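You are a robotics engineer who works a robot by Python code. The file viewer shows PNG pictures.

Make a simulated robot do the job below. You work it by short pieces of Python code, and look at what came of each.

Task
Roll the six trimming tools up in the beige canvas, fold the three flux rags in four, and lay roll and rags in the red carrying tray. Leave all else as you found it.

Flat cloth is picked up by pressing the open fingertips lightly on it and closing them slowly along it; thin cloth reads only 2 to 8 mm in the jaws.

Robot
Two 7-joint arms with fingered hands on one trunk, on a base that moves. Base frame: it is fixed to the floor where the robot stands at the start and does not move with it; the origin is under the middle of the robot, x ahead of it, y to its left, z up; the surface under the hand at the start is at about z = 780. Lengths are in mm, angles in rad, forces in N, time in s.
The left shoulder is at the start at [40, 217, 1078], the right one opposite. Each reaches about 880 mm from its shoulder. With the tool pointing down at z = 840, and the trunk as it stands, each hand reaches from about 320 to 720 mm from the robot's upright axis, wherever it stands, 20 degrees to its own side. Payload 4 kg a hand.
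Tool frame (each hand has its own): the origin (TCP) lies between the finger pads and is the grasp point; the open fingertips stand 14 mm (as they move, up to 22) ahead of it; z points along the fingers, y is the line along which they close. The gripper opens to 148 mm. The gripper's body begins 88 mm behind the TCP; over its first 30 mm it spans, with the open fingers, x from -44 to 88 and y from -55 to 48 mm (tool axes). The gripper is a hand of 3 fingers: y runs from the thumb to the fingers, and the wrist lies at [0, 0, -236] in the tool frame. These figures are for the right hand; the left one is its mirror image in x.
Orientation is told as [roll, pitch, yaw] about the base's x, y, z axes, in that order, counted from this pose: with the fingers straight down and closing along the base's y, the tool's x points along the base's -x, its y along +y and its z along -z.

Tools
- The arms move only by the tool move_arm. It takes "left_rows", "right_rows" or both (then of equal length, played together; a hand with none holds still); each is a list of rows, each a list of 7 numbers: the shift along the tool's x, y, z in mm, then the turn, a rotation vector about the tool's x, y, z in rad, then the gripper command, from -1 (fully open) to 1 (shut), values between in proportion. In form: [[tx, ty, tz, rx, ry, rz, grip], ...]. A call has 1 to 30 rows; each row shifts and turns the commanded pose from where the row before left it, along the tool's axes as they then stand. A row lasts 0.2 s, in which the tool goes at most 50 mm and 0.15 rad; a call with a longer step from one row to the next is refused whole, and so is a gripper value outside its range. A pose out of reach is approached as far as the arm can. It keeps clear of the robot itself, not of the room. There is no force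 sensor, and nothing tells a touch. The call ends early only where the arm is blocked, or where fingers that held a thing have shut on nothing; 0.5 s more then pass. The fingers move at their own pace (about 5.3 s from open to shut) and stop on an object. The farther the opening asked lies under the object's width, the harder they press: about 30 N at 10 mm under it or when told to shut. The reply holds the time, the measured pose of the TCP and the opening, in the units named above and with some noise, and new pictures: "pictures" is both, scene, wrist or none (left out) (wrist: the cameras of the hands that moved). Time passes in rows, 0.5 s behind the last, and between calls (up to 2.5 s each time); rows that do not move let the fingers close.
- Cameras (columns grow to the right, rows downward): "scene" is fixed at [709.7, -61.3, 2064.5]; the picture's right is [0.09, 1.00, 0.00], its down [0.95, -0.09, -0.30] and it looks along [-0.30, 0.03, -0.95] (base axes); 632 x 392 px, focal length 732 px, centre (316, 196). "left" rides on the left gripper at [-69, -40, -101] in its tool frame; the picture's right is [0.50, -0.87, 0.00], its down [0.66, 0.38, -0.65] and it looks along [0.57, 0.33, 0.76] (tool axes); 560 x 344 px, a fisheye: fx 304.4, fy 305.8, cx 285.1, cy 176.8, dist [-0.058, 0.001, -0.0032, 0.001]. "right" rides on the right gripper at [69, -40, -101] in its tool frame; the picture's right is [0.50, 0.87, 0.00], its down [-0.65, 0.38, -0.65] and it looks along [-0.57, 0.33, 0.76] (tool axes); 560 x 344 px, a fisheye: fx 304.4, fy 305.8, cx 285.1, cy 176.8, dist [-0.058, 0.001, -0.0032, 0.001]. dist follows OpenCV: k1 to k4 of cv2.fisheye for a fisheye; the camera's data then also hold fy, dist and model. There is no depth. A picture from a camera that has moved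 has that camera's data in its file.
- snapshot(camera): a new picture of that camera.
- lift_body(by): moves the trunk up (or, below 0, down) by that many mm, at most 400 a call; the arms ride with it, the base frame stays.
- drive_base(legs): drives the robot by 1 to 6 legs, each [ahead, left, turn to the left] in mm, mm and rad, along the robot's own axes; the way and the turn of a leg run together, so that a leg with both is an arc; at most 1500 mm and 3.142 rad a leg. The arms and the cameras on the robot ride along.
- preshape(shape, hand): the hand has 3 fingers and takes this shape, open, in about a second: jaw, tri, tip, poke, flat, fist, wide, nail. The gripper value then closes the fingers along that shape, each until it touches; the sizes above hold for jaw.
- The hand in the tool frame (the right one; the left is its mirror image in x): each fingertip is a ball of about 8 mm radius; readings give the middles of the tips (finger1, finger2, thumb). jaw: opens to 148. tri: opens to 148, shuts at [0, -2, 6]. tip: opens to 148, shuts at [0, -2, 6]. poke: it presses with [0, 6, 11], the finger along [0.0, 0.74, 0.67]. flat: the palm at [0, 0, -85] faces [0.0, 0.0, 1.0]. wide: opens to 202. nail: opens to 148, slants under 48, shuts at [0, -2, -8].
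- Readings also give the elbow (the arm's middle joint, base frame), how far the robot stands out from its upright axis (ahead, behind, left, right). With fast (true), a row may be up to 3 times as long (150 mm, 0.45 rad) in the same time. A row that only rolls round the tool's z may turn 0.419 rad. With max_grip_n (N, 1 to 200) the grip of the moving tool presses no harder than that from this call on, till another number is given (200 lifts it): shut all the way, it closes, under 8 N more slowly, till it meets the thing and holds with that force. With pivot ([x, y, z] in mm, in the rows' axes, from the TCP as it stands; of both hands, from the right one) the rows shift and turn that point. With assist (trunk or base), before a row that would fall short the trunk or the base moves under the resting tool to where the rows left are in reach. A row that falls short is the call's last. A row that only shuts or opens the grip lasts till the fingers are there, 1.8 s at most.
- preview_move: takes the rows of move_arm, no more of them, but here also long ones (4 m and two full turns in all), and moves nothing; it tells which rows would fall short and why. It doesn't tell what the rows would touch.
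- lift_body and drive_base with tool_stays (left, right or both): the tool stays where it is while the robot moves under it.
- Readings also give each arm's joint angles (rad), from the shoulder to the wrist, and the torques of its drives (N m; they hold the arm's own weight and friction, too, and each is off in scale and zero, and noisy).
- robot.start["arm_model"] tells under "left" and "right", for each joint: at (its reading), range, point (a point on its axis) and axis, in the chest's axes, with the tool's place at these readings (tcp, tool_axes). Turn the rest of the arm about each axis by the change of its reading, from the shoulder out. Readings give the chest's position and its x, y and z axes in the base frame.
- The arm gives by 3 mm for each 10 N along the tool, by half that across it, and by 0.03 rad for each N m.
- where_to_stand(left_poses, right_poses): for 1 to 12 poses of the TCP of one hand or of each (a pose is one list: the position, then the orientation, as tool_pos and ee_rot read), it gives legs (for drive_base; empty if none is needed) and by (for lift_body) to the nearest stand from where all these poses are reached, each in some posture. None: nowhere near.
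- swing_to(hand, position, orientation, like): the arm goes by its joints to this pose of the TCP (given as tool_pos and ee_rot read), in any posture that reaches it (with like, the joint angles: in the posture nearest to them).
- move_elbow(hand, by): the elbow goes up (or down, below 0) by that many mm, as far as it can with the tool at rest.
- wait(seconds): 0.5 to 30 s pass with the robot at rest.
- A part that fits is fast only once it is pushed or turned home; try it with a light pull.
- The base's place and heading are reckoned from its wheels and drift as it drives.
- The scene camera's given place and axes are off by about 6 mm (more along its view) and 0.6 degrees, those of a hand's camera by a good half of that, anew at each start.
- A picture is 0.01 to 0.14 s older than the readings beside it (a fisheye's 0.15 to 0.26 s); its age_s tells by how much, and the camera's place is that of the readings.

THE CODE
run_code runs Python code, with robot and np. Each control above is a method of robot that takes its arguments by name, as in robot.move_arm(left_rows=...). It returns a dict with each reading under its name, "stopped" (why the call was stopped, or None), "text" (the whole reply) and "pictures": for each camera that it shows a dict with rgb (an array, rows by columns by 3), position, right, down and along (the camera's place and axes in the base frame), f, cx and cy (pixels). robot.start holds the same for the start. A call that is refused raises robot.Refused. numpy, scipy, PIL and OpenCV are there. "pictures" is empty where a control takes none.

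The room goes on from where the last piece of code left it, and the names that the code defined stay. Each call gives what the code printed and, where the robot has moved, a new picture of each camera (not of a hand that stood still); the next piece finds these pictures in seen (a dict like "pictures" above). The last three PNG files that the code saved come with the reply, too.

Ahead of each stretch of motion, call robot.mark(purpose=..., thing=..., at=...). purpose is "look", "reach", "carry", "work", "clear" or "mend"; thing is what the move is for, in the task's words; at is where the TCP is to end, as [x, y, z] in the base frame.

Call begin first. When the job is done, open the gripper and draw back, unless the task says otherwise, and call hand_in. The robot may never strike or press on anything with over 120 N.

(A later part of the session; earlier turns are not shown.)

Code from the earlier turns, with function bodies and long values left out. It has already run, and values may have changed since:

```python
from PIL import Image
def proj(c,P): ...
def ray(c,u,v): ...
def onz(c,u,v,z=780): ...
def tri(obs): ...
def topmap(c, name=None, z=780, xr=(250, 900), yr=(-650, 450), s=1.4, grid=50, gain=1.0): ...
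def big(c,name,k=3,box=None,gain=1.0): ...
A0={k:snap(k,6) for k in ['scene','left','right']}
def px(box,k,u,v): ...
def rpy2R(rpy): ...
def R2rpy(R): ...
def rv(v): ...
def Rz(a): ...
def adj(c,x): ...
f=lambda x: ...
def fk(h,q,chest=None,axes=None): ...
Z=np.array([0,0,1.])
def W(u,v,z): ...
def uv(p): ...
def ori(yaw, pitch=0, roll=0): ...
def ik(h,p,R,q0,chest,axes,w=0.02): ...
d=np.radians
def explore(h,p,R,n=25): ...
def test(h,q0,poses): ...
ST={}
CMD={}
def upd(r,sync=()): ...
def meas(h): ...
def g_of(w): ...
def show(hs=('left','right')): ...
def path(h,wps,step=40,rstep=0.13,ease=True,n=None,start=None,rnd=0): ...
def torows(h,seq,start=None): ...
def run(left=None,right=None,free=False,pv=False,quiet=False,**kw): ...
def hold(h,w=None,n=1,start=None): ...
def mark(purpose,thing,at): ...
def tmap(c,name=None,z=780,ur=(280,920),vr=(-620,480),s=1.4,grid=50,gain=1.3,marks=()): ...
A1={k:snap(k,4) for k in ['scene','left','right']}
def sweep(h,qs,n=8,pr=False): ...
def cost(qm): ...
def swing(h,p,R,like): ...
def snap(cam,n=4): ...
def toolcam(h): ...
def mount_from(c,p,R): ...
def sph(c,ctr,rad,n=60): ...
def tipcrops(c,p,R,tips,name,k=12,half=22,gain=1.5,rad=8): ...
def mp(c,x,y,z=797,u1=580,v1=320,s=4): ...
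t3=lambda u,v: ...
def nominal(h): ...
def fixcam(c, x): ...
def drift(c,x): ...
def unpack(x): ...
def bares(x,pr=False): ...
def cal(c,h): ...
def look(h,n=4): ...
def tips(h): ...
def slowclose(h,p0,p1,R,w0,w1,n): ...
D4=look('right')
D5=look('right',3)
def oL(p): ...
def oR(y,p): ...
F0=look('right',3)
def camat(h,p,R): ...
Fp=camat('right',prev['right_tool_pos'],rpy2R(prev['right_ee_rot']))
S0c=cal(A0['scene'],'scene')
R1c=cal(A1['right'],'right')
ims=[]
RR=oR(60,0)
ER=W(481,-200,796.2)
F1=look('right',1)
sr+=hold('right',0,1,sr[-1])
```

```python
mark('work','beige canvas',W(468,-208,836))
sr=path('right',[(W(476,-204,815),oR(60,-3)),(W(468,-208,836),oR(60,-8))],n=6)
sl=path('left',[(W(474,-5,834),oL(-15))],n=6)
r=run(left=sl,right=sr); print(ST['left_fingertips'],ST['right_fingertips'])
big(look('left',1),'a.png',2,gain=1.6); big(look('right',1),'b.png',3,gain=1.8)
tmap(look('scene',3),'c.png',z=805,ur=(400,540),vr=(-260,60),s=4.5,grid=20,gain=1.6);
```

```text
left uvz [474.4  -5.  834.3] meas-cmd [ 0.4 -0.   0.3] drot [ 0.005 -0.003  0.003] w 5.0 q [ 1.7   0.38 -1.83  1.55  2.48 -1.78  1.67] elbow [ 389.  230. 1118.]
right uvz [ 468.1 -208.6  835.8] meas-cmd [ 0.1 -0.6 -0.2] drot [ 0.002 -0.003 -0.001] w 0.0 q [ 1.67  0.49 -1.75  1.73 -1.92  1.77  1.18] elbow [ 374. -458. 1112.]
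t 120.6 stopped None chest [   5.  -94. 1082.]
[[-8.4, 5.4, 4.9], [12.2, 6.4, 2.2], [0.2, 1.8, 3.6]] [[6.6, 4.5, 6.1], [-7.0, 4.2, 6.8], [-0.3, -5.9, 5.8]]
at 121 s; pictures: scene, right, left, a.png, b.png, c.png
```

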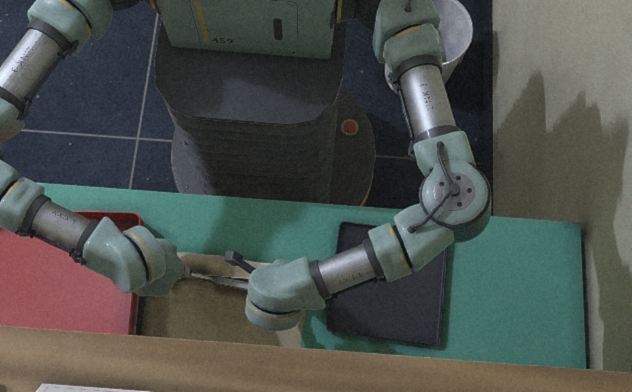

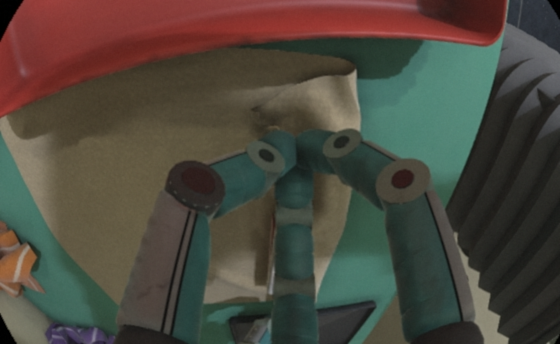

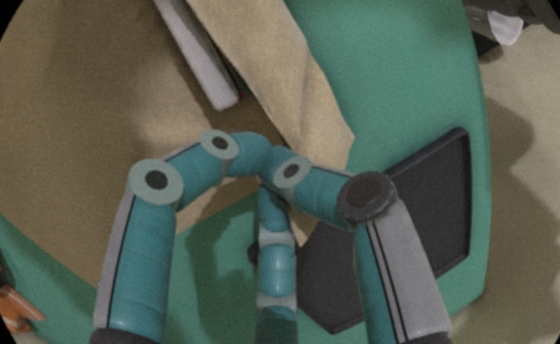

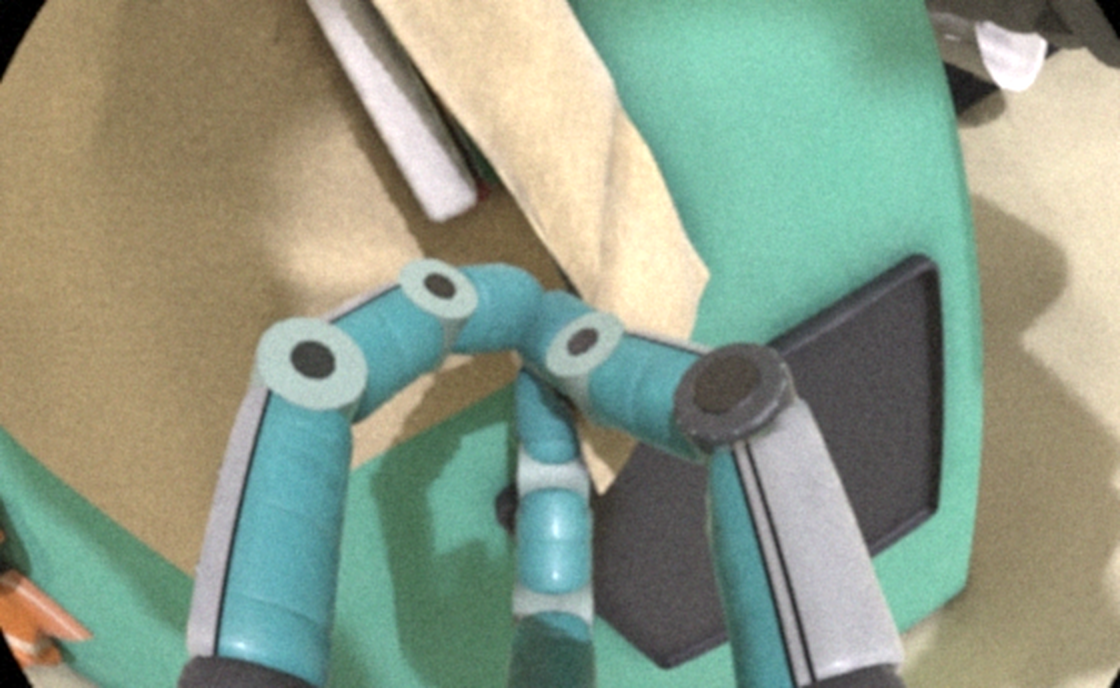

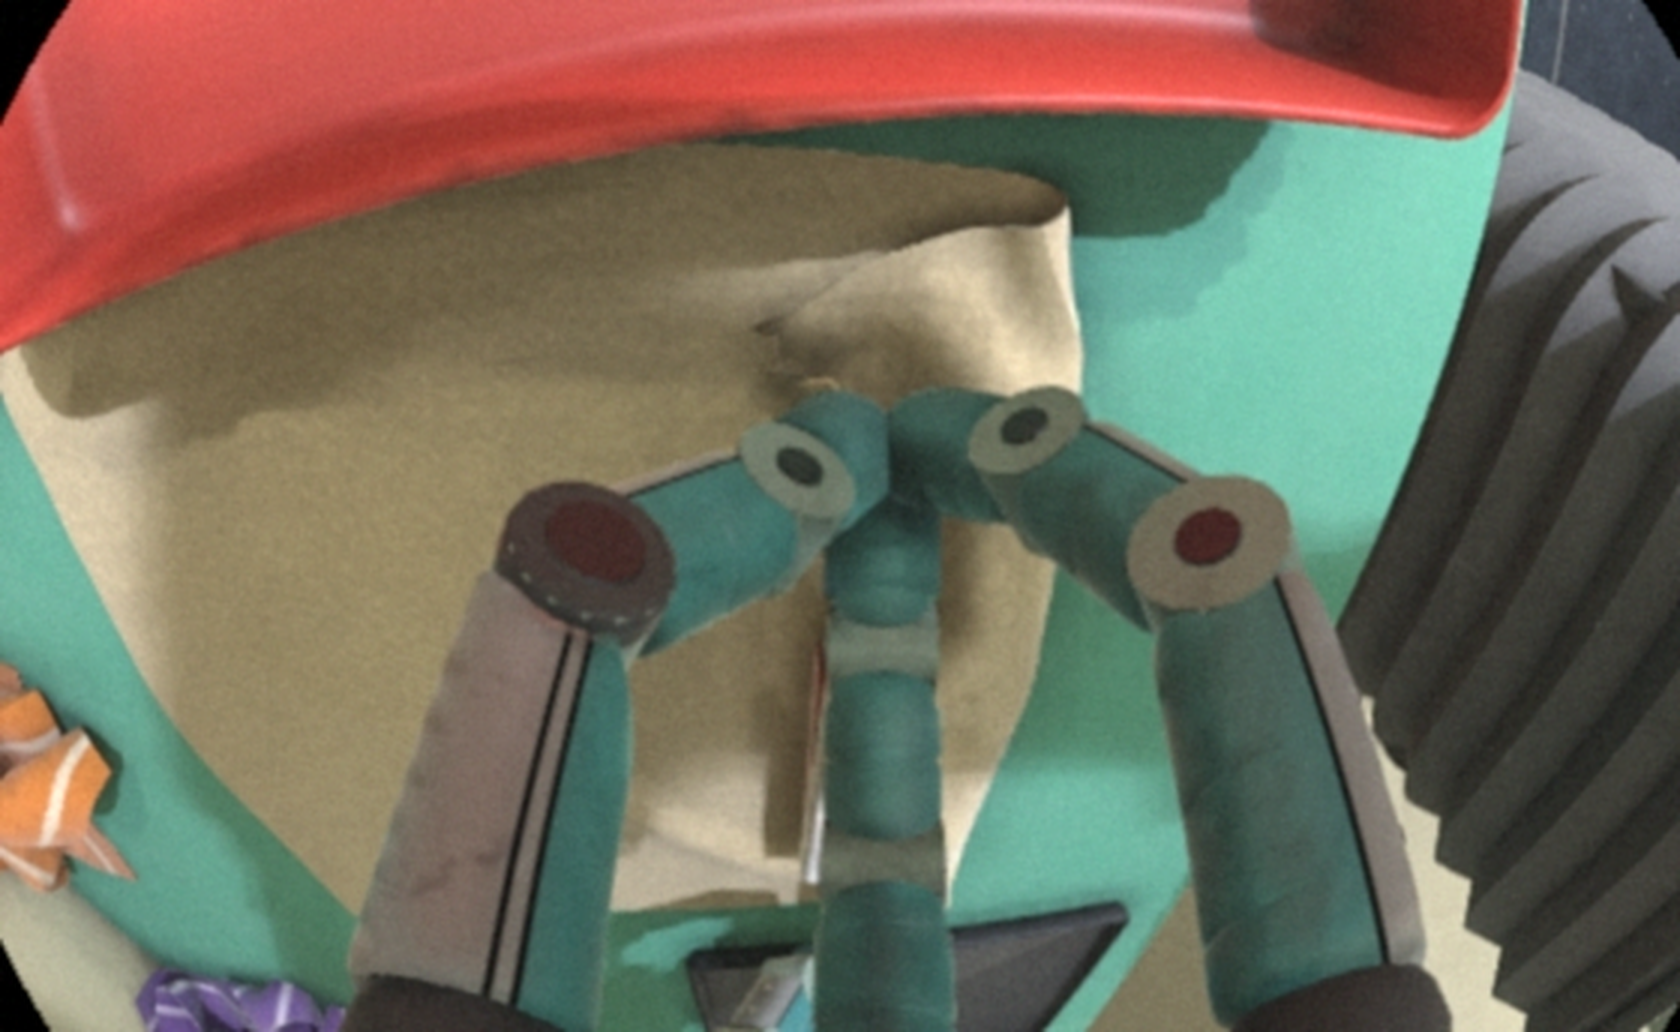

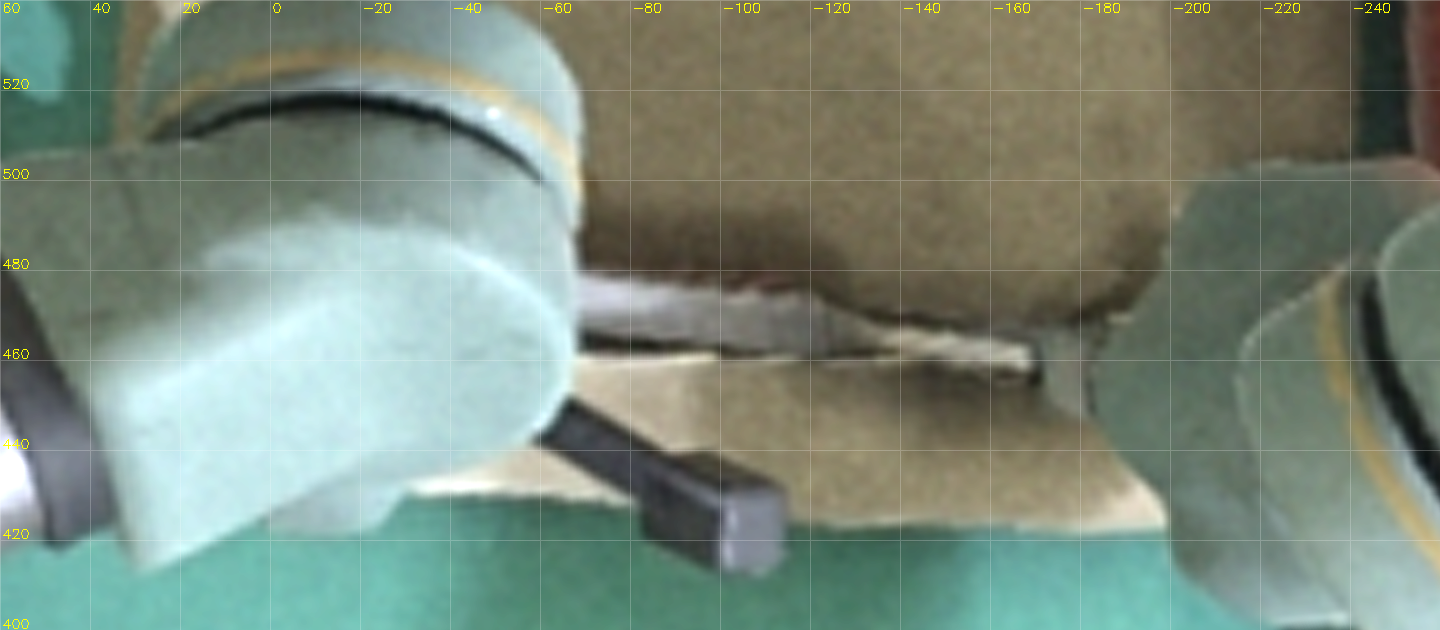

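```python
mark('mend','beige canvas',W(438,0,857))
sl=path('left',[(W(455,-3,850),ori(-d(95),d(-8),d(-8))),(W(438,0,857),ori(-d(100),0,d(-18)))],n=9)
sr=path('right',[(W(452,-165,862),ori(d(90),0,d(5)),36)],n=9)
run(left=sl,right=sr,pv=True)
r=run(left=sl,right=sr); print(ST['left_fingertips'],ST['right_fingertips'])
E1=look('left',2); F1=look('right',2); S1=look('scene',3)
big(E1,'a.png',2,gain=1.6); big(F1,'b.png',3,gain=1.8)
tmap(S1,'c.png',z=820,ur=(400,540),vr=(-260,60),s=4.5,grid=20,gain=1.6);
```

```text
9 rows; every row is in reach
left fingertips at the last pose, as now bent (base frame): [[435.0, -82.0, 855.0], [443.0, -62.0, 852.0], [434.0, -72.0, 854.0]]
right fingertips at the last pose, as now bent (base frame): [[414.0, -242.0, 855.0], [417.0, -228.0, 855.0], [425.0, -237.0, 856.0]]
left uvz [4.378e+02 3.000e-01 8.572e+02] meas-cmd [-0.2  0.3  0.2] drot [ 0.003  0.001 -0.001] w 5.0 q [ 1.6   0.7  -1.61  2.04  2.08 -1.47  1.57] elbow [ 339.  335. 1091.]
right uvz [ 452.5 -165.1  861.6] meas-cmd [ 0.5 -0.1 -0.4] drot [-0.002 -0.003  0.001] w 34.7 q [ 1.71  0.48 -1.71  1.91 -1.96  1.64  0.92] elbow [ 373. -454. 1127.]
t 123.0 stopped None chest [   5.  -93. 1082.]
[[-8.4, 5.4, 4.9], [12.2, 6.4, 2.2], [0.2, 1.8, 3.6]] [[23.2, 12.7, 6.8], [-22.5, 13.1, 5.2], [0.0, -25.6, 6.2]]
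at 123 s; pictures: scene, right, left, a.png, b.png, c.png
```

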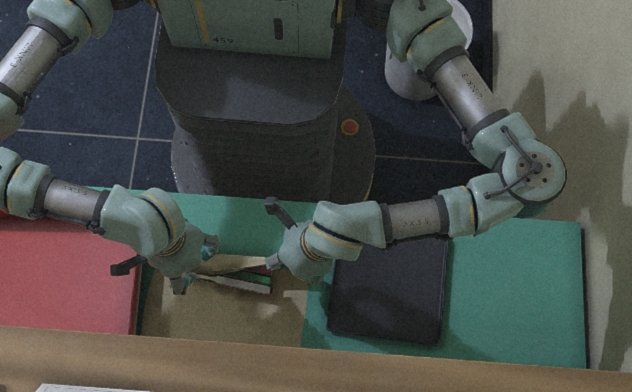

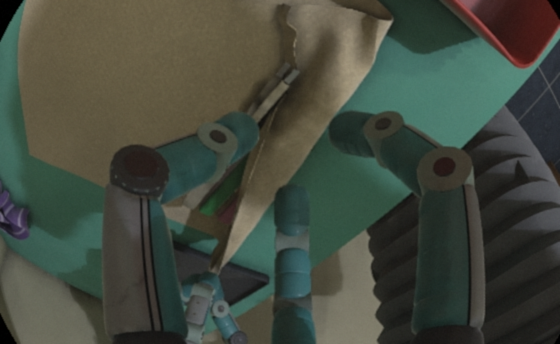

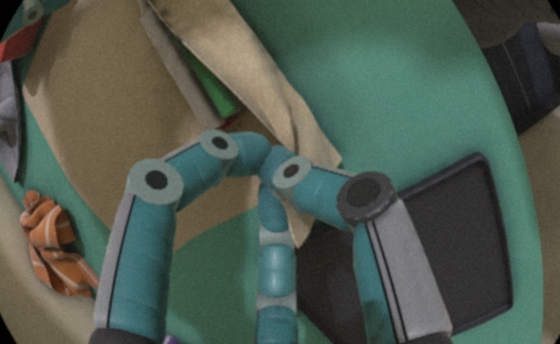

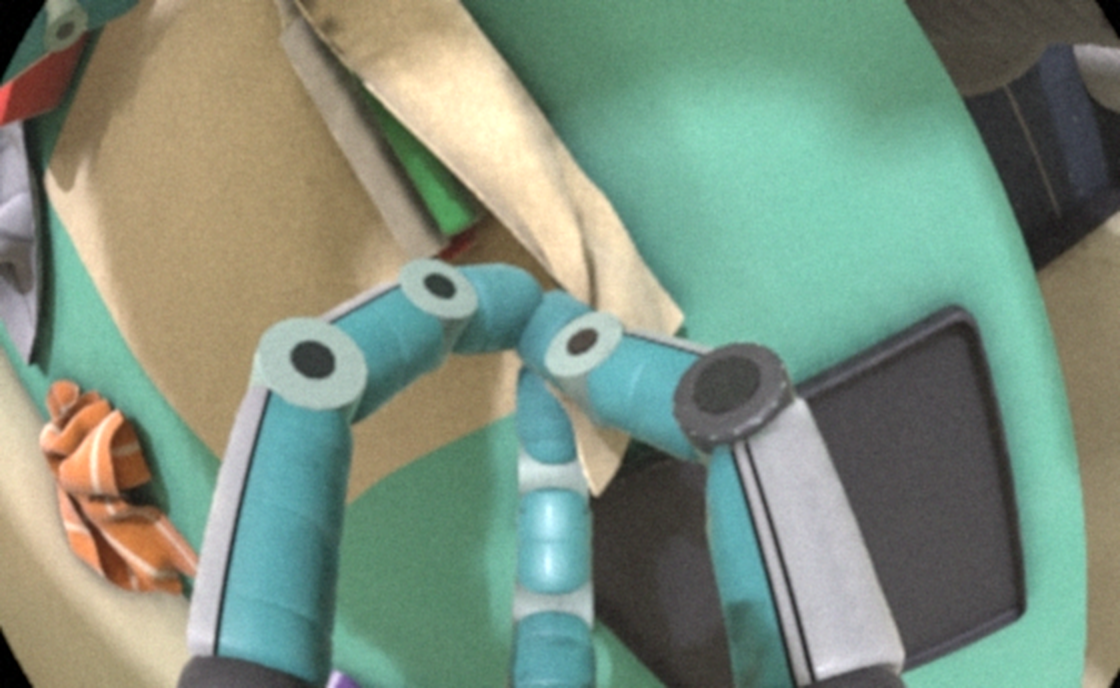

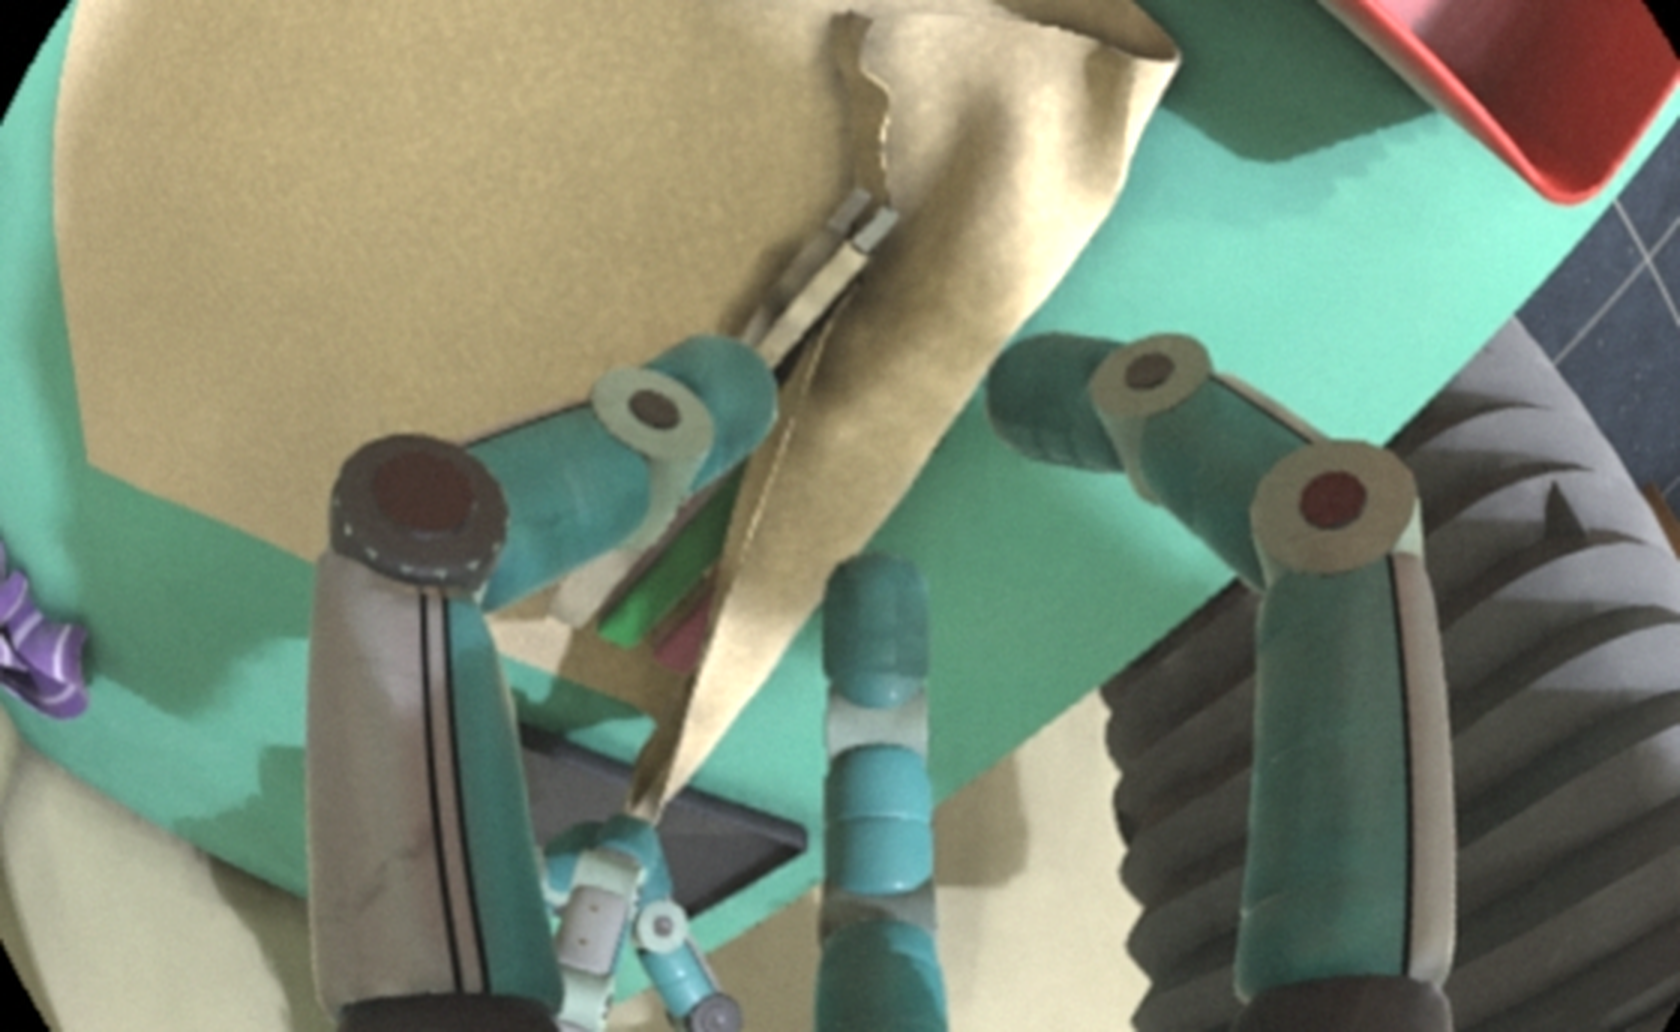

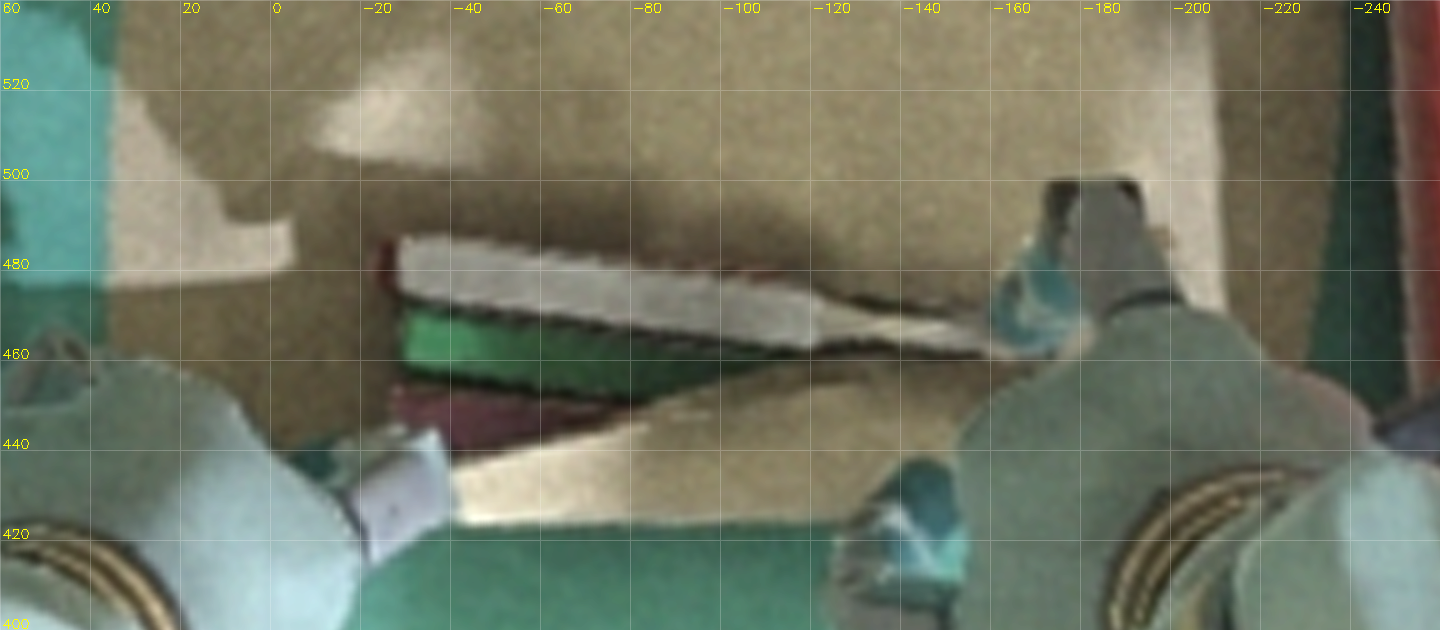

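```python
def curve3d(c1,pix1,c2,pix2,zr=(780,900)):
    """points pix1 in camera c1 on a curve that is the polyline pix2 in camera c2"""
    pix2=np.array(pix2,float); t=np.linspace(0,1,30)[:,None]
    dense=np.vstack([a+(b-a)*t for a,b in zip(pix2[:-1],pix2[1:])]); out=[]
    for q in pix1:
        zs=np.arange(*zr,0.5); P=np.array([onz(c1,*q,z) for z in zs]); D=np.linalg.norm(proj(c2,P)[:,None]-dense[None],axis=2).min(1)
        i=D.argmin(); out.append(np.r_[uv(P[i]),D[i]])
    return np.array(out)
scr=[proj(S1,W(u,v,820)) for u,v in((457,-140),(456,-128),(451,-103),(445,-80),(436,-41))]
print(curve3d(F1,[t3(*q) for q in((830,340),(790,430),(750,530),(722,600),(690,690))],S1,scr).round(1))
print(curve3d(F1,[t3(*q) for q in((790,430),(750,530),(722,600),(690,690))],E1,[(x/2,y/2) for x,y in((310,20),(350,68),(430,150),(500,212),(560,285))]).round(1))
```

```text
[[ 4.549e+02 -1.436e+02  7.955e+02  1.600e+00]
 [ 4.553e+02 -1.292e+02  8.110e+02  6.000e-01]
 [ 4.553e+02 -1.149e+02  8.280e+02  1.000e-01]
 [ 4.540e+02 -1.003e+02  8.355e+02  0.000e+00]
 [ 4.519e+02 -8.180e+01  8.470e+02  1.000e-01]]
[[ 4.536e+02 -1.246e+02  8.050e+02  1.340e+01]
 [ 4.532e+02 -1.086e+02  8.215e+02  6.000e-01]
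 [ 4.508e+02 -8.990e+01  8.265e+02  2.000e-01]
 [ 4.458e+02 -6.010e+01  8.320e+02  3.000e-01]]
at 123 s; pictures: none, as the robot has not moved
```

```python
RR=ori(d(90),0,d(12)); ER=W(449,-98,823.5)
def handpts(h,p,R,w=30):
    sg=1 if h=='right' else -1; pts_=[]
    for a in(-90,30,150):
        e=np.array([np.cos(d(a))*sg,np.sin(d(a)),0]); r=w/2+8; k=44+23*min(w,100)/100
        for t in np.linspace(0,1,4): pts_.append((p+R@(e*(r+(k-r)*t)+[0,0,6-46*t]),9+2*t))
        for t in np.linspace(0.3,1,3): pts_.append((p+R@(e*(k+(35-k)*t)+[0,0,-40-55*t]),11))
    for z in(-110,-140,-170): pts_.append((p+R@np.array([0,0,z]),46))
    pts_.append((p+R@np.array([0,0,-236]),62))
    pts_.append((p+R@np.array([72*sg,-42,-104]),16)); pts_.append((p+R@np.array([52*sg,-30,-112]),12))
    return np.array([a for a,b in pts_]),np.array([b for a,b in pts_])
def gap(pl,Rl,wl,pr,Rr,wr):
    A,ra=handpts('left',pl,Rl,wl); B,rb=handpts('right',pr,Rr,wr)
    D=np.linalg.norm(A[:,None]-B[None],axis=2)-ra[:,None]-rb[None]; i=np.unravel_index(D.argmin(),D.shape); return round(D.min(),1),i
print(gap(*CMD['left'],0,ER,RR,34))
sr=path('right',[(ER+W(0,-8,30),RR,34),(ER,RR,34)],n=8,rnd=0.6)
run(right=sr,pv=True)
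```

```text
(np.float64(30.7), (np.int64(9), np.int64(17)))
8 rows; every row is in reach
right fingertips at the last pose, as now bent (base frame): [[411.0, -188.0, 813.0], [418.0, -144.0, 822.0], [453.0, -172.0, 818.0]]
at 123 s; pictures: scene
```

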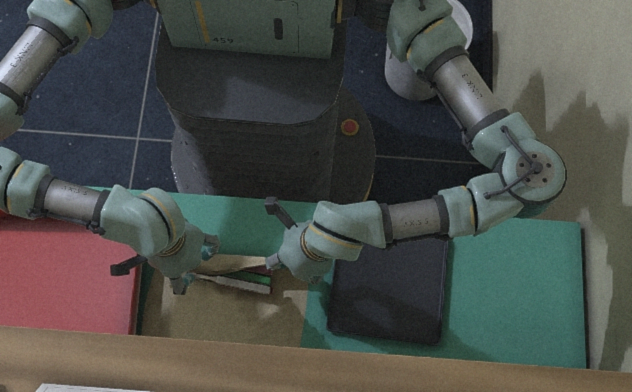

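```python
RR=ori(d(90),0,d(8)); ER=W(449,-97,823.5)
mark('mend','beige canvas',ER)
sr=path('right',[(ER+W(0,-8,32),RR,34),(ER,RR,34)],n=8,rnd=0.6)
r=run(right=sr); print(tips('right').round(1))
F1=look('right',1)
sr=path('right',[(ER+Z*0.3,RR,0)],n=7,ease=False); sr+=hold('right',0,1,sr[-1])
r=run(right=sr,max_grip_n=15); print(ST['right_fingertips'])
big(F1,'a.png',2,gain=1.8); big(look('right',1),'b.png',3,gain=1.8); big(look('left',1),'c.png',2,gain=1.6)
```

```text
right uvz [448.9 -97.2 824.7] meas-cmd [-0.1 -0.2  1.2] drot [-0.002 -0.005  0.003] w 33.1 q [ 1.61  0.33 -1.7   1.84 -2.02  1.57  1.03] elbow [ 393. -403. 1093.]
t 125.1 stopped None chest [   5.  -93. 1082.]
[[ 437.  -117.3  815.6]
 [ 435.4  -74.8  821.6]
 [ 474.   -96.4  819.9]]
right uvz [449.1 -96.8 824.3] meas-cmd [0.1 0.2 0.5] drot [-0.002 -0.005  0.003] w 0.0 q [ 1.61  0.33 -1.7   1.84 -2.03  1.57  1.03] elbow [ 393. -403. 1093.]
t 128.7 stopped None chest [   5.  -93. 1082.]
[[5.6, 4.6, 7.8], [-5.2, 4.2, 8.0], [0.5, -7.5, 8.5]]
at 129 s; pictures: scene, right, a.png, b.png, c.png
```

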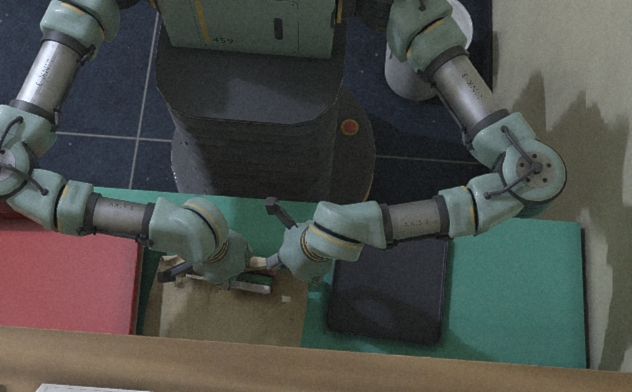

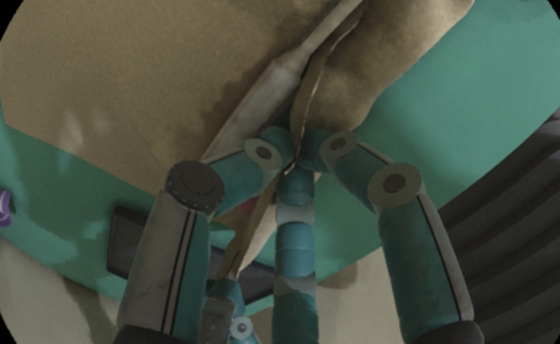

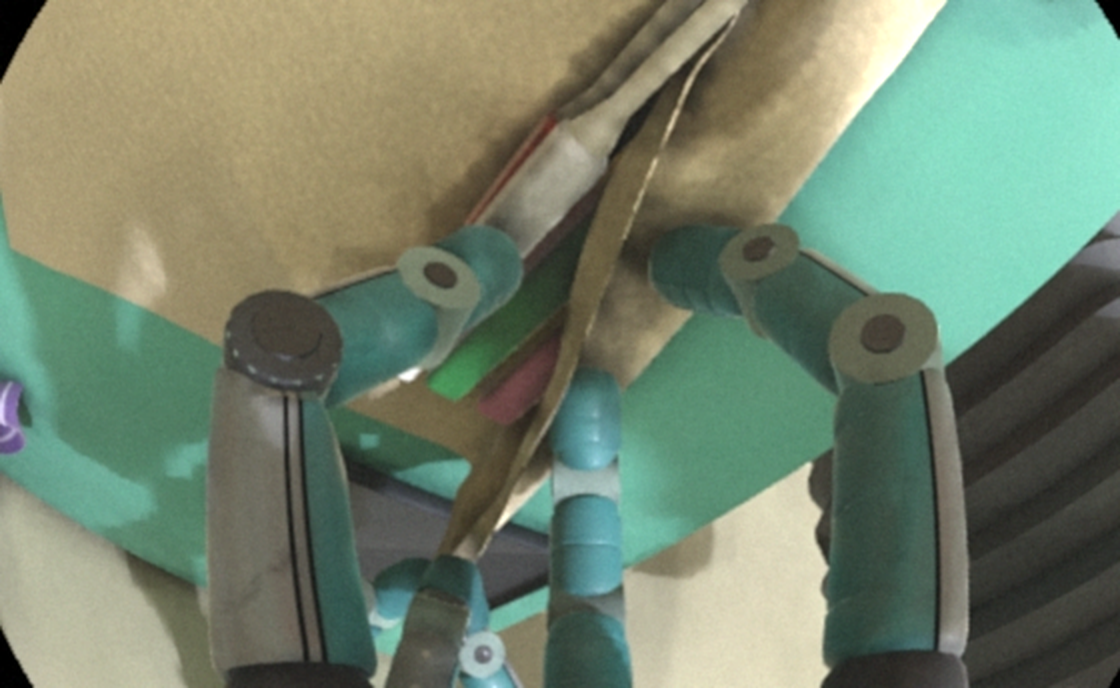

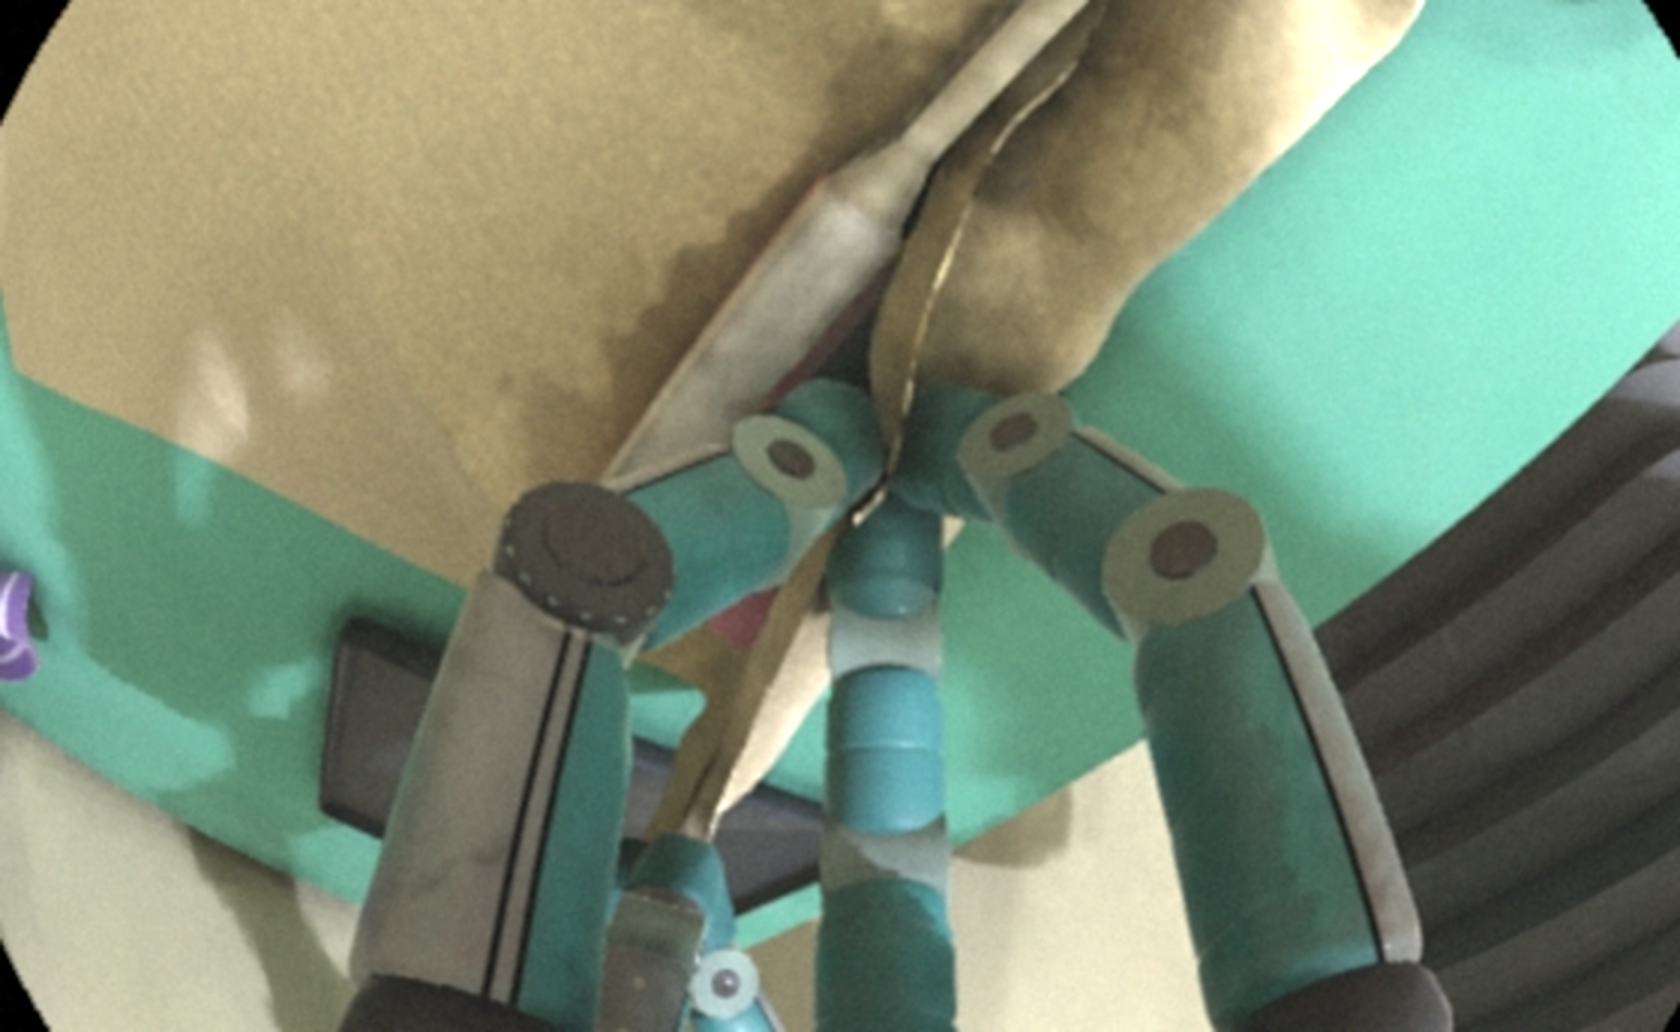

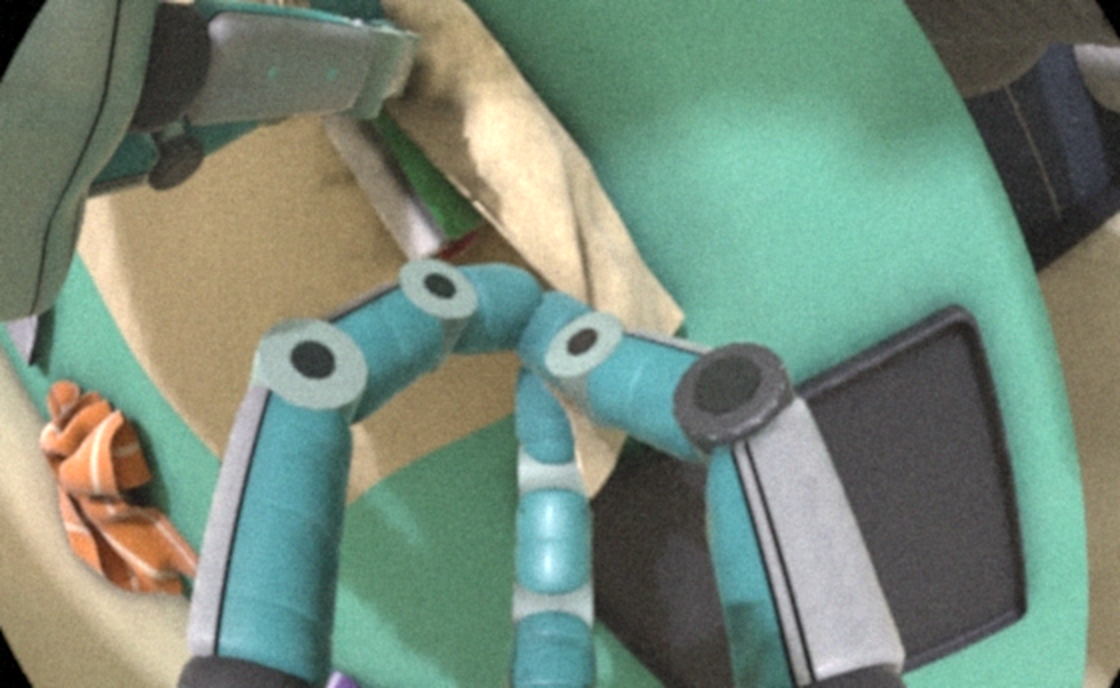

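```python
def oL(p,r=-18,y=-100): return ori(d(y),d(p),d(r))
def oR(p,r=8,y=90): return ori(d(y),d(p),d(r))
wl=[(W(442,0,857),oL(0)),(W(468,-1,852),oL(-5)),(W(495,-2,840),oL(-10))]
wr=[(W(445,-100,852),oR(0)),(W(468,-102,850),oR(-5)),(W(495,-103,840),oR(-10))]
sl=[];sr=[]
for a,b in zip(wl,wr):
    sl+=path('left',[a],n=4,ease=False,start=sl[-1] if sl else None); sr+=path('right',[b],n=4,ease=False,start=sr[-1] if sr else None)
print([gap(a[0],a[1],0,b[0],b[1],0)[0] for a,b in zip(sl,sr)])
mark('work','beige canvas',wr[-1][0])
r=run(left=sl,right=sr); print(ST['left_fingertips'],ST['right_fingertips'])
big(look('right',1),'a.png',3,gain=1.8); big(look('left',1),'b.png',2,gain=1.6)
tmap(look('scene',3),'c.png',z=805,ur=(400,570),vr=(-260,60),s=4.5,grid=20,gain=1.6);
```

```text
[np.float64(31.2), np.float64(31.3), np.float64(32.3), np.float64(32.3), np.float64(32.6), np.float64(33.0), np.float64(33.4), np.float64(33.9), np.float64(33.7), np.float64(33.5), np.float64(33.3), np.float64(33.1)]
left uvz [495.2  -0.9 839.8] meas-cmd [ 0.2  1.1 -0.2] drot [-0.004 -0.004  0.001] w 5.0 q [ 1.55  0.58 -1.61  1.62  2.34 -1.61  1.28] elbow [ 364.  296. 1077.]
right uvz [ 494.9 -102.8  839.6] meas-cmd [-0.1  0.2 -0.4] drot [ 0.    -0.007 -0.003] w 0.0 q [ 1.63  0.27 -1.7   1.48 -1.8   1.68  0.64] elbow [ 398. -382. 1100.]
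t 131.7 stopped None chest [   5.  -93. 1082.]
[[-8.4, 5.4, 4.9], [12.2, 6.4, 2.2], [0.2, 1.8, 3.6]] [[5.6, 4.6, 7.8], [-5.7, 4.8, 8.9], [0.5, -7.5, 8.5]]
at 132 s; pictures: scene, right, left, a.png, b.png, c.png
```

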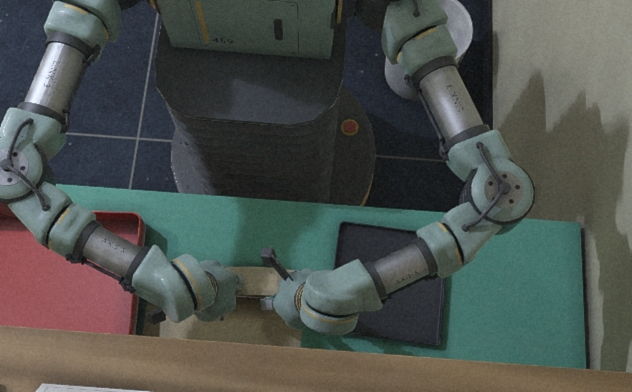

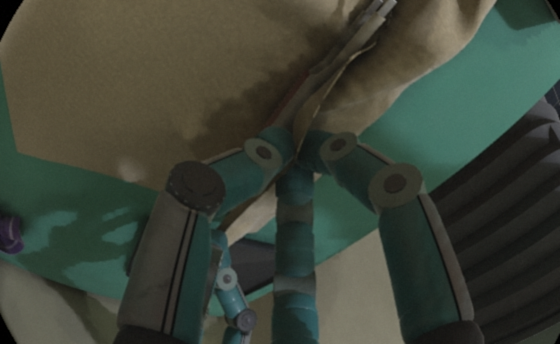

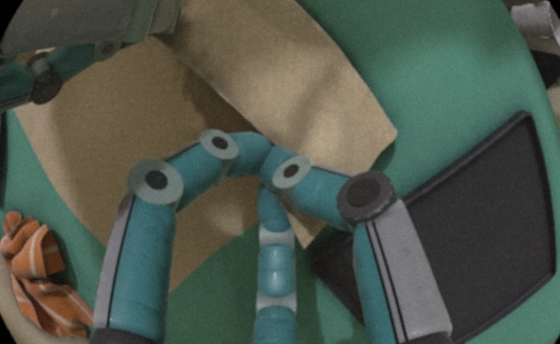

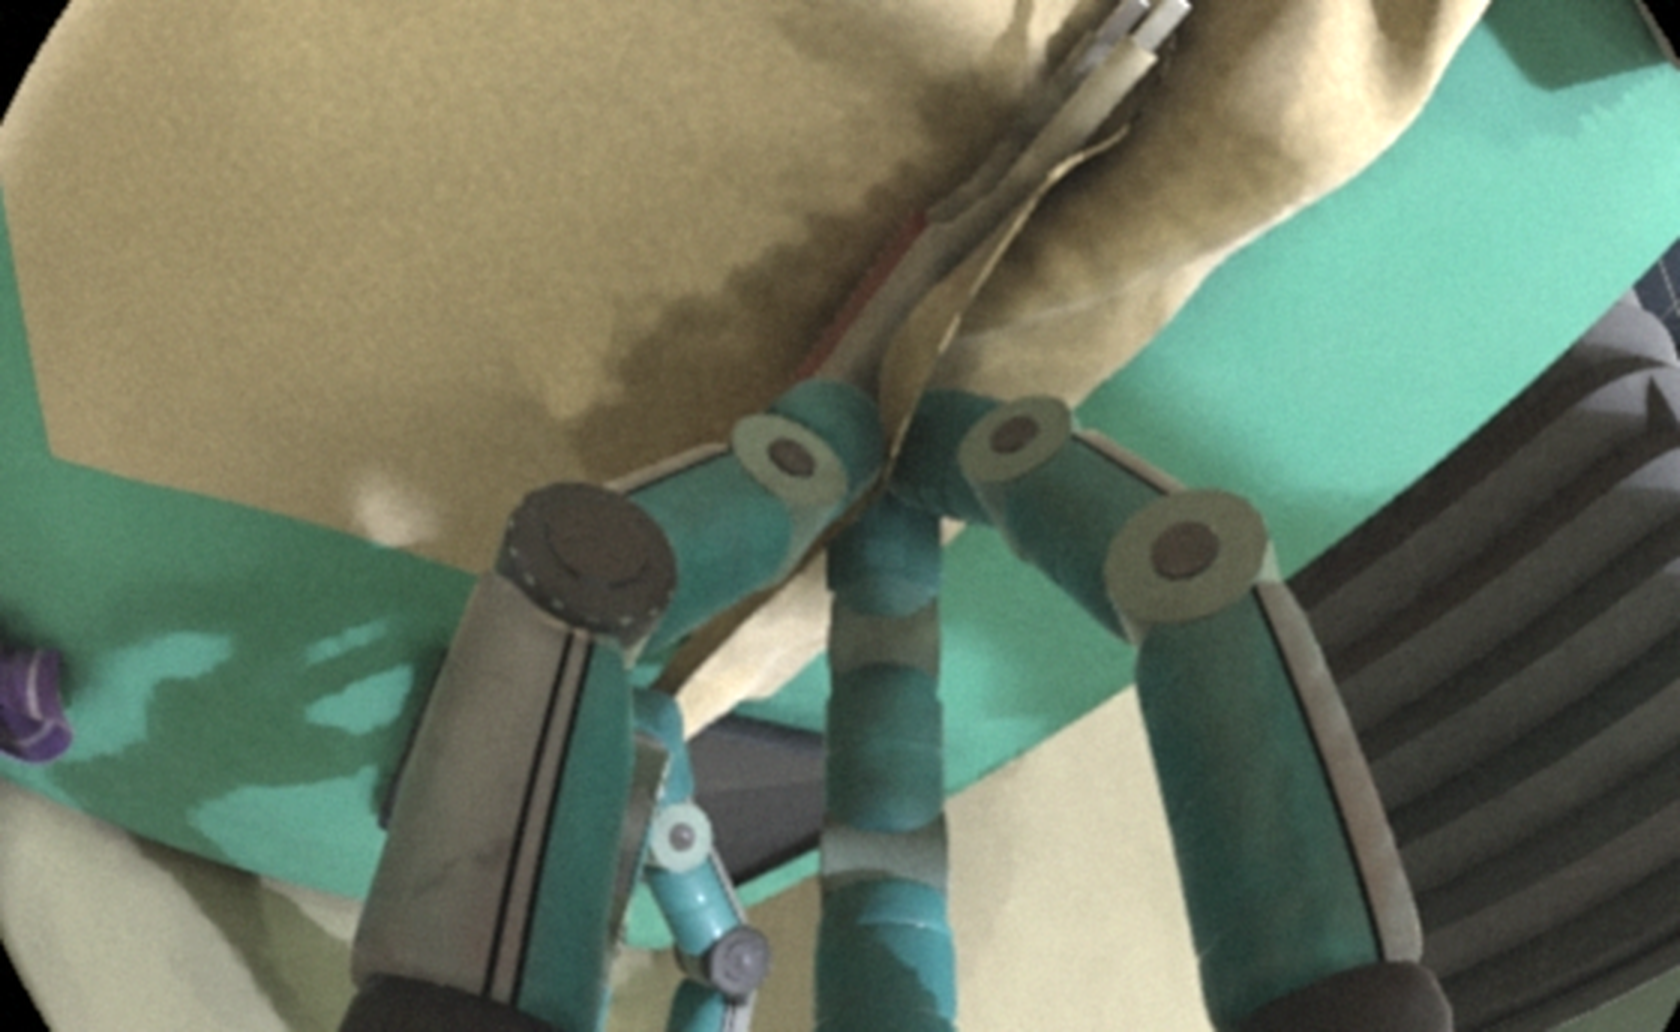

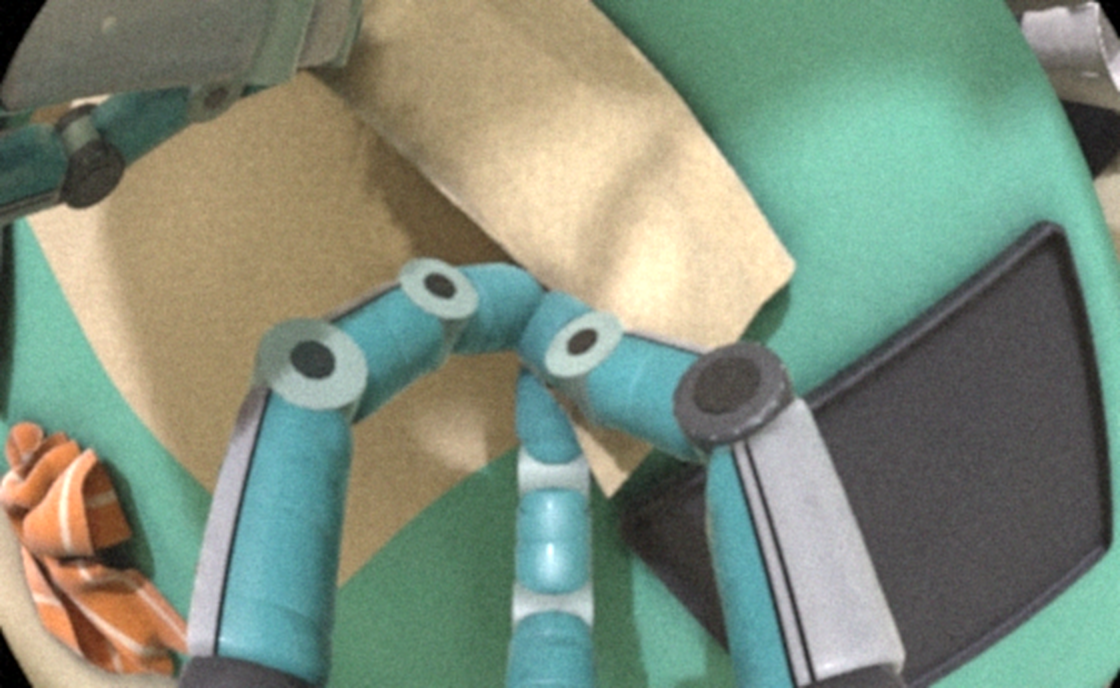

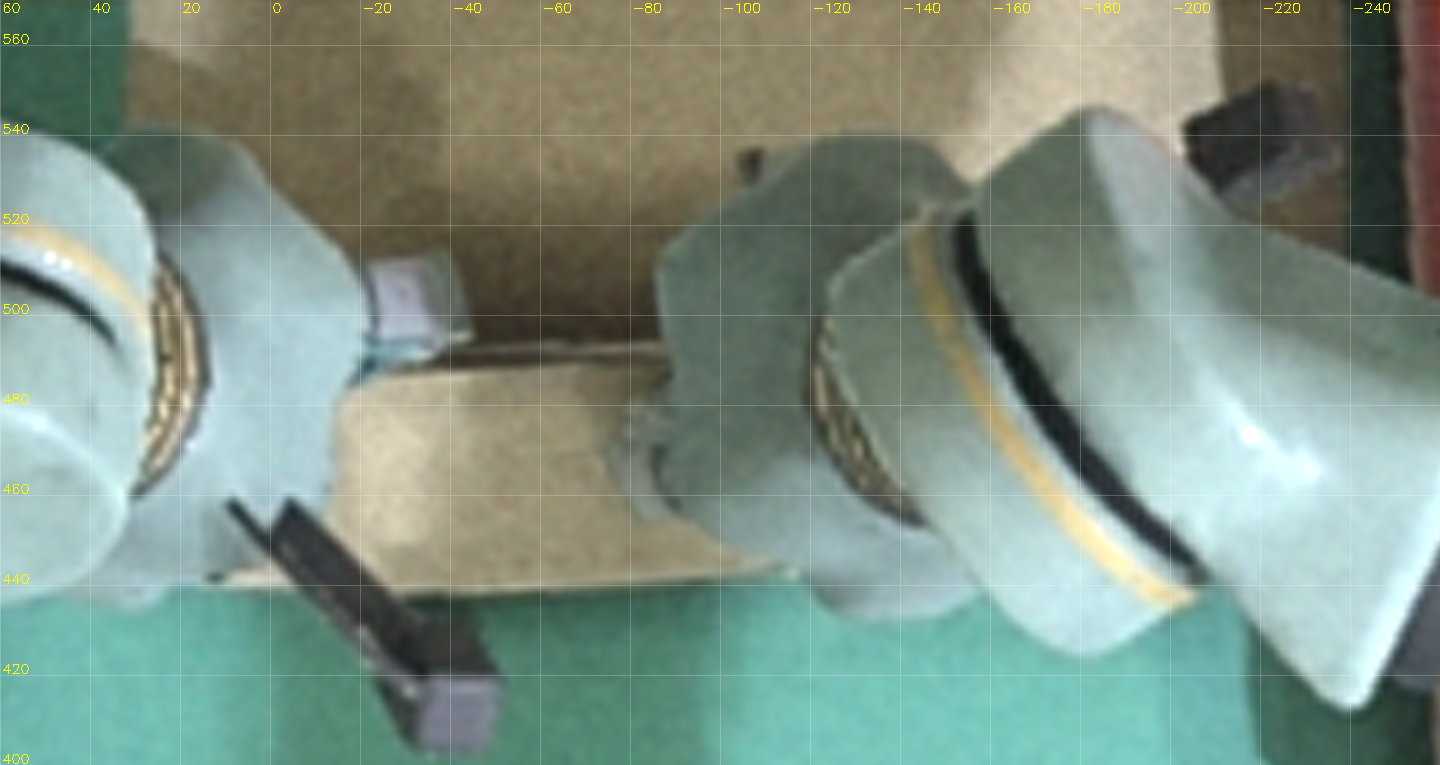

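```python
F2=look('right',8); big(F2,'a.png',7,(270,0,490,150),gain=2.1)
```

```text
at 132 s; pictures: a.png
```

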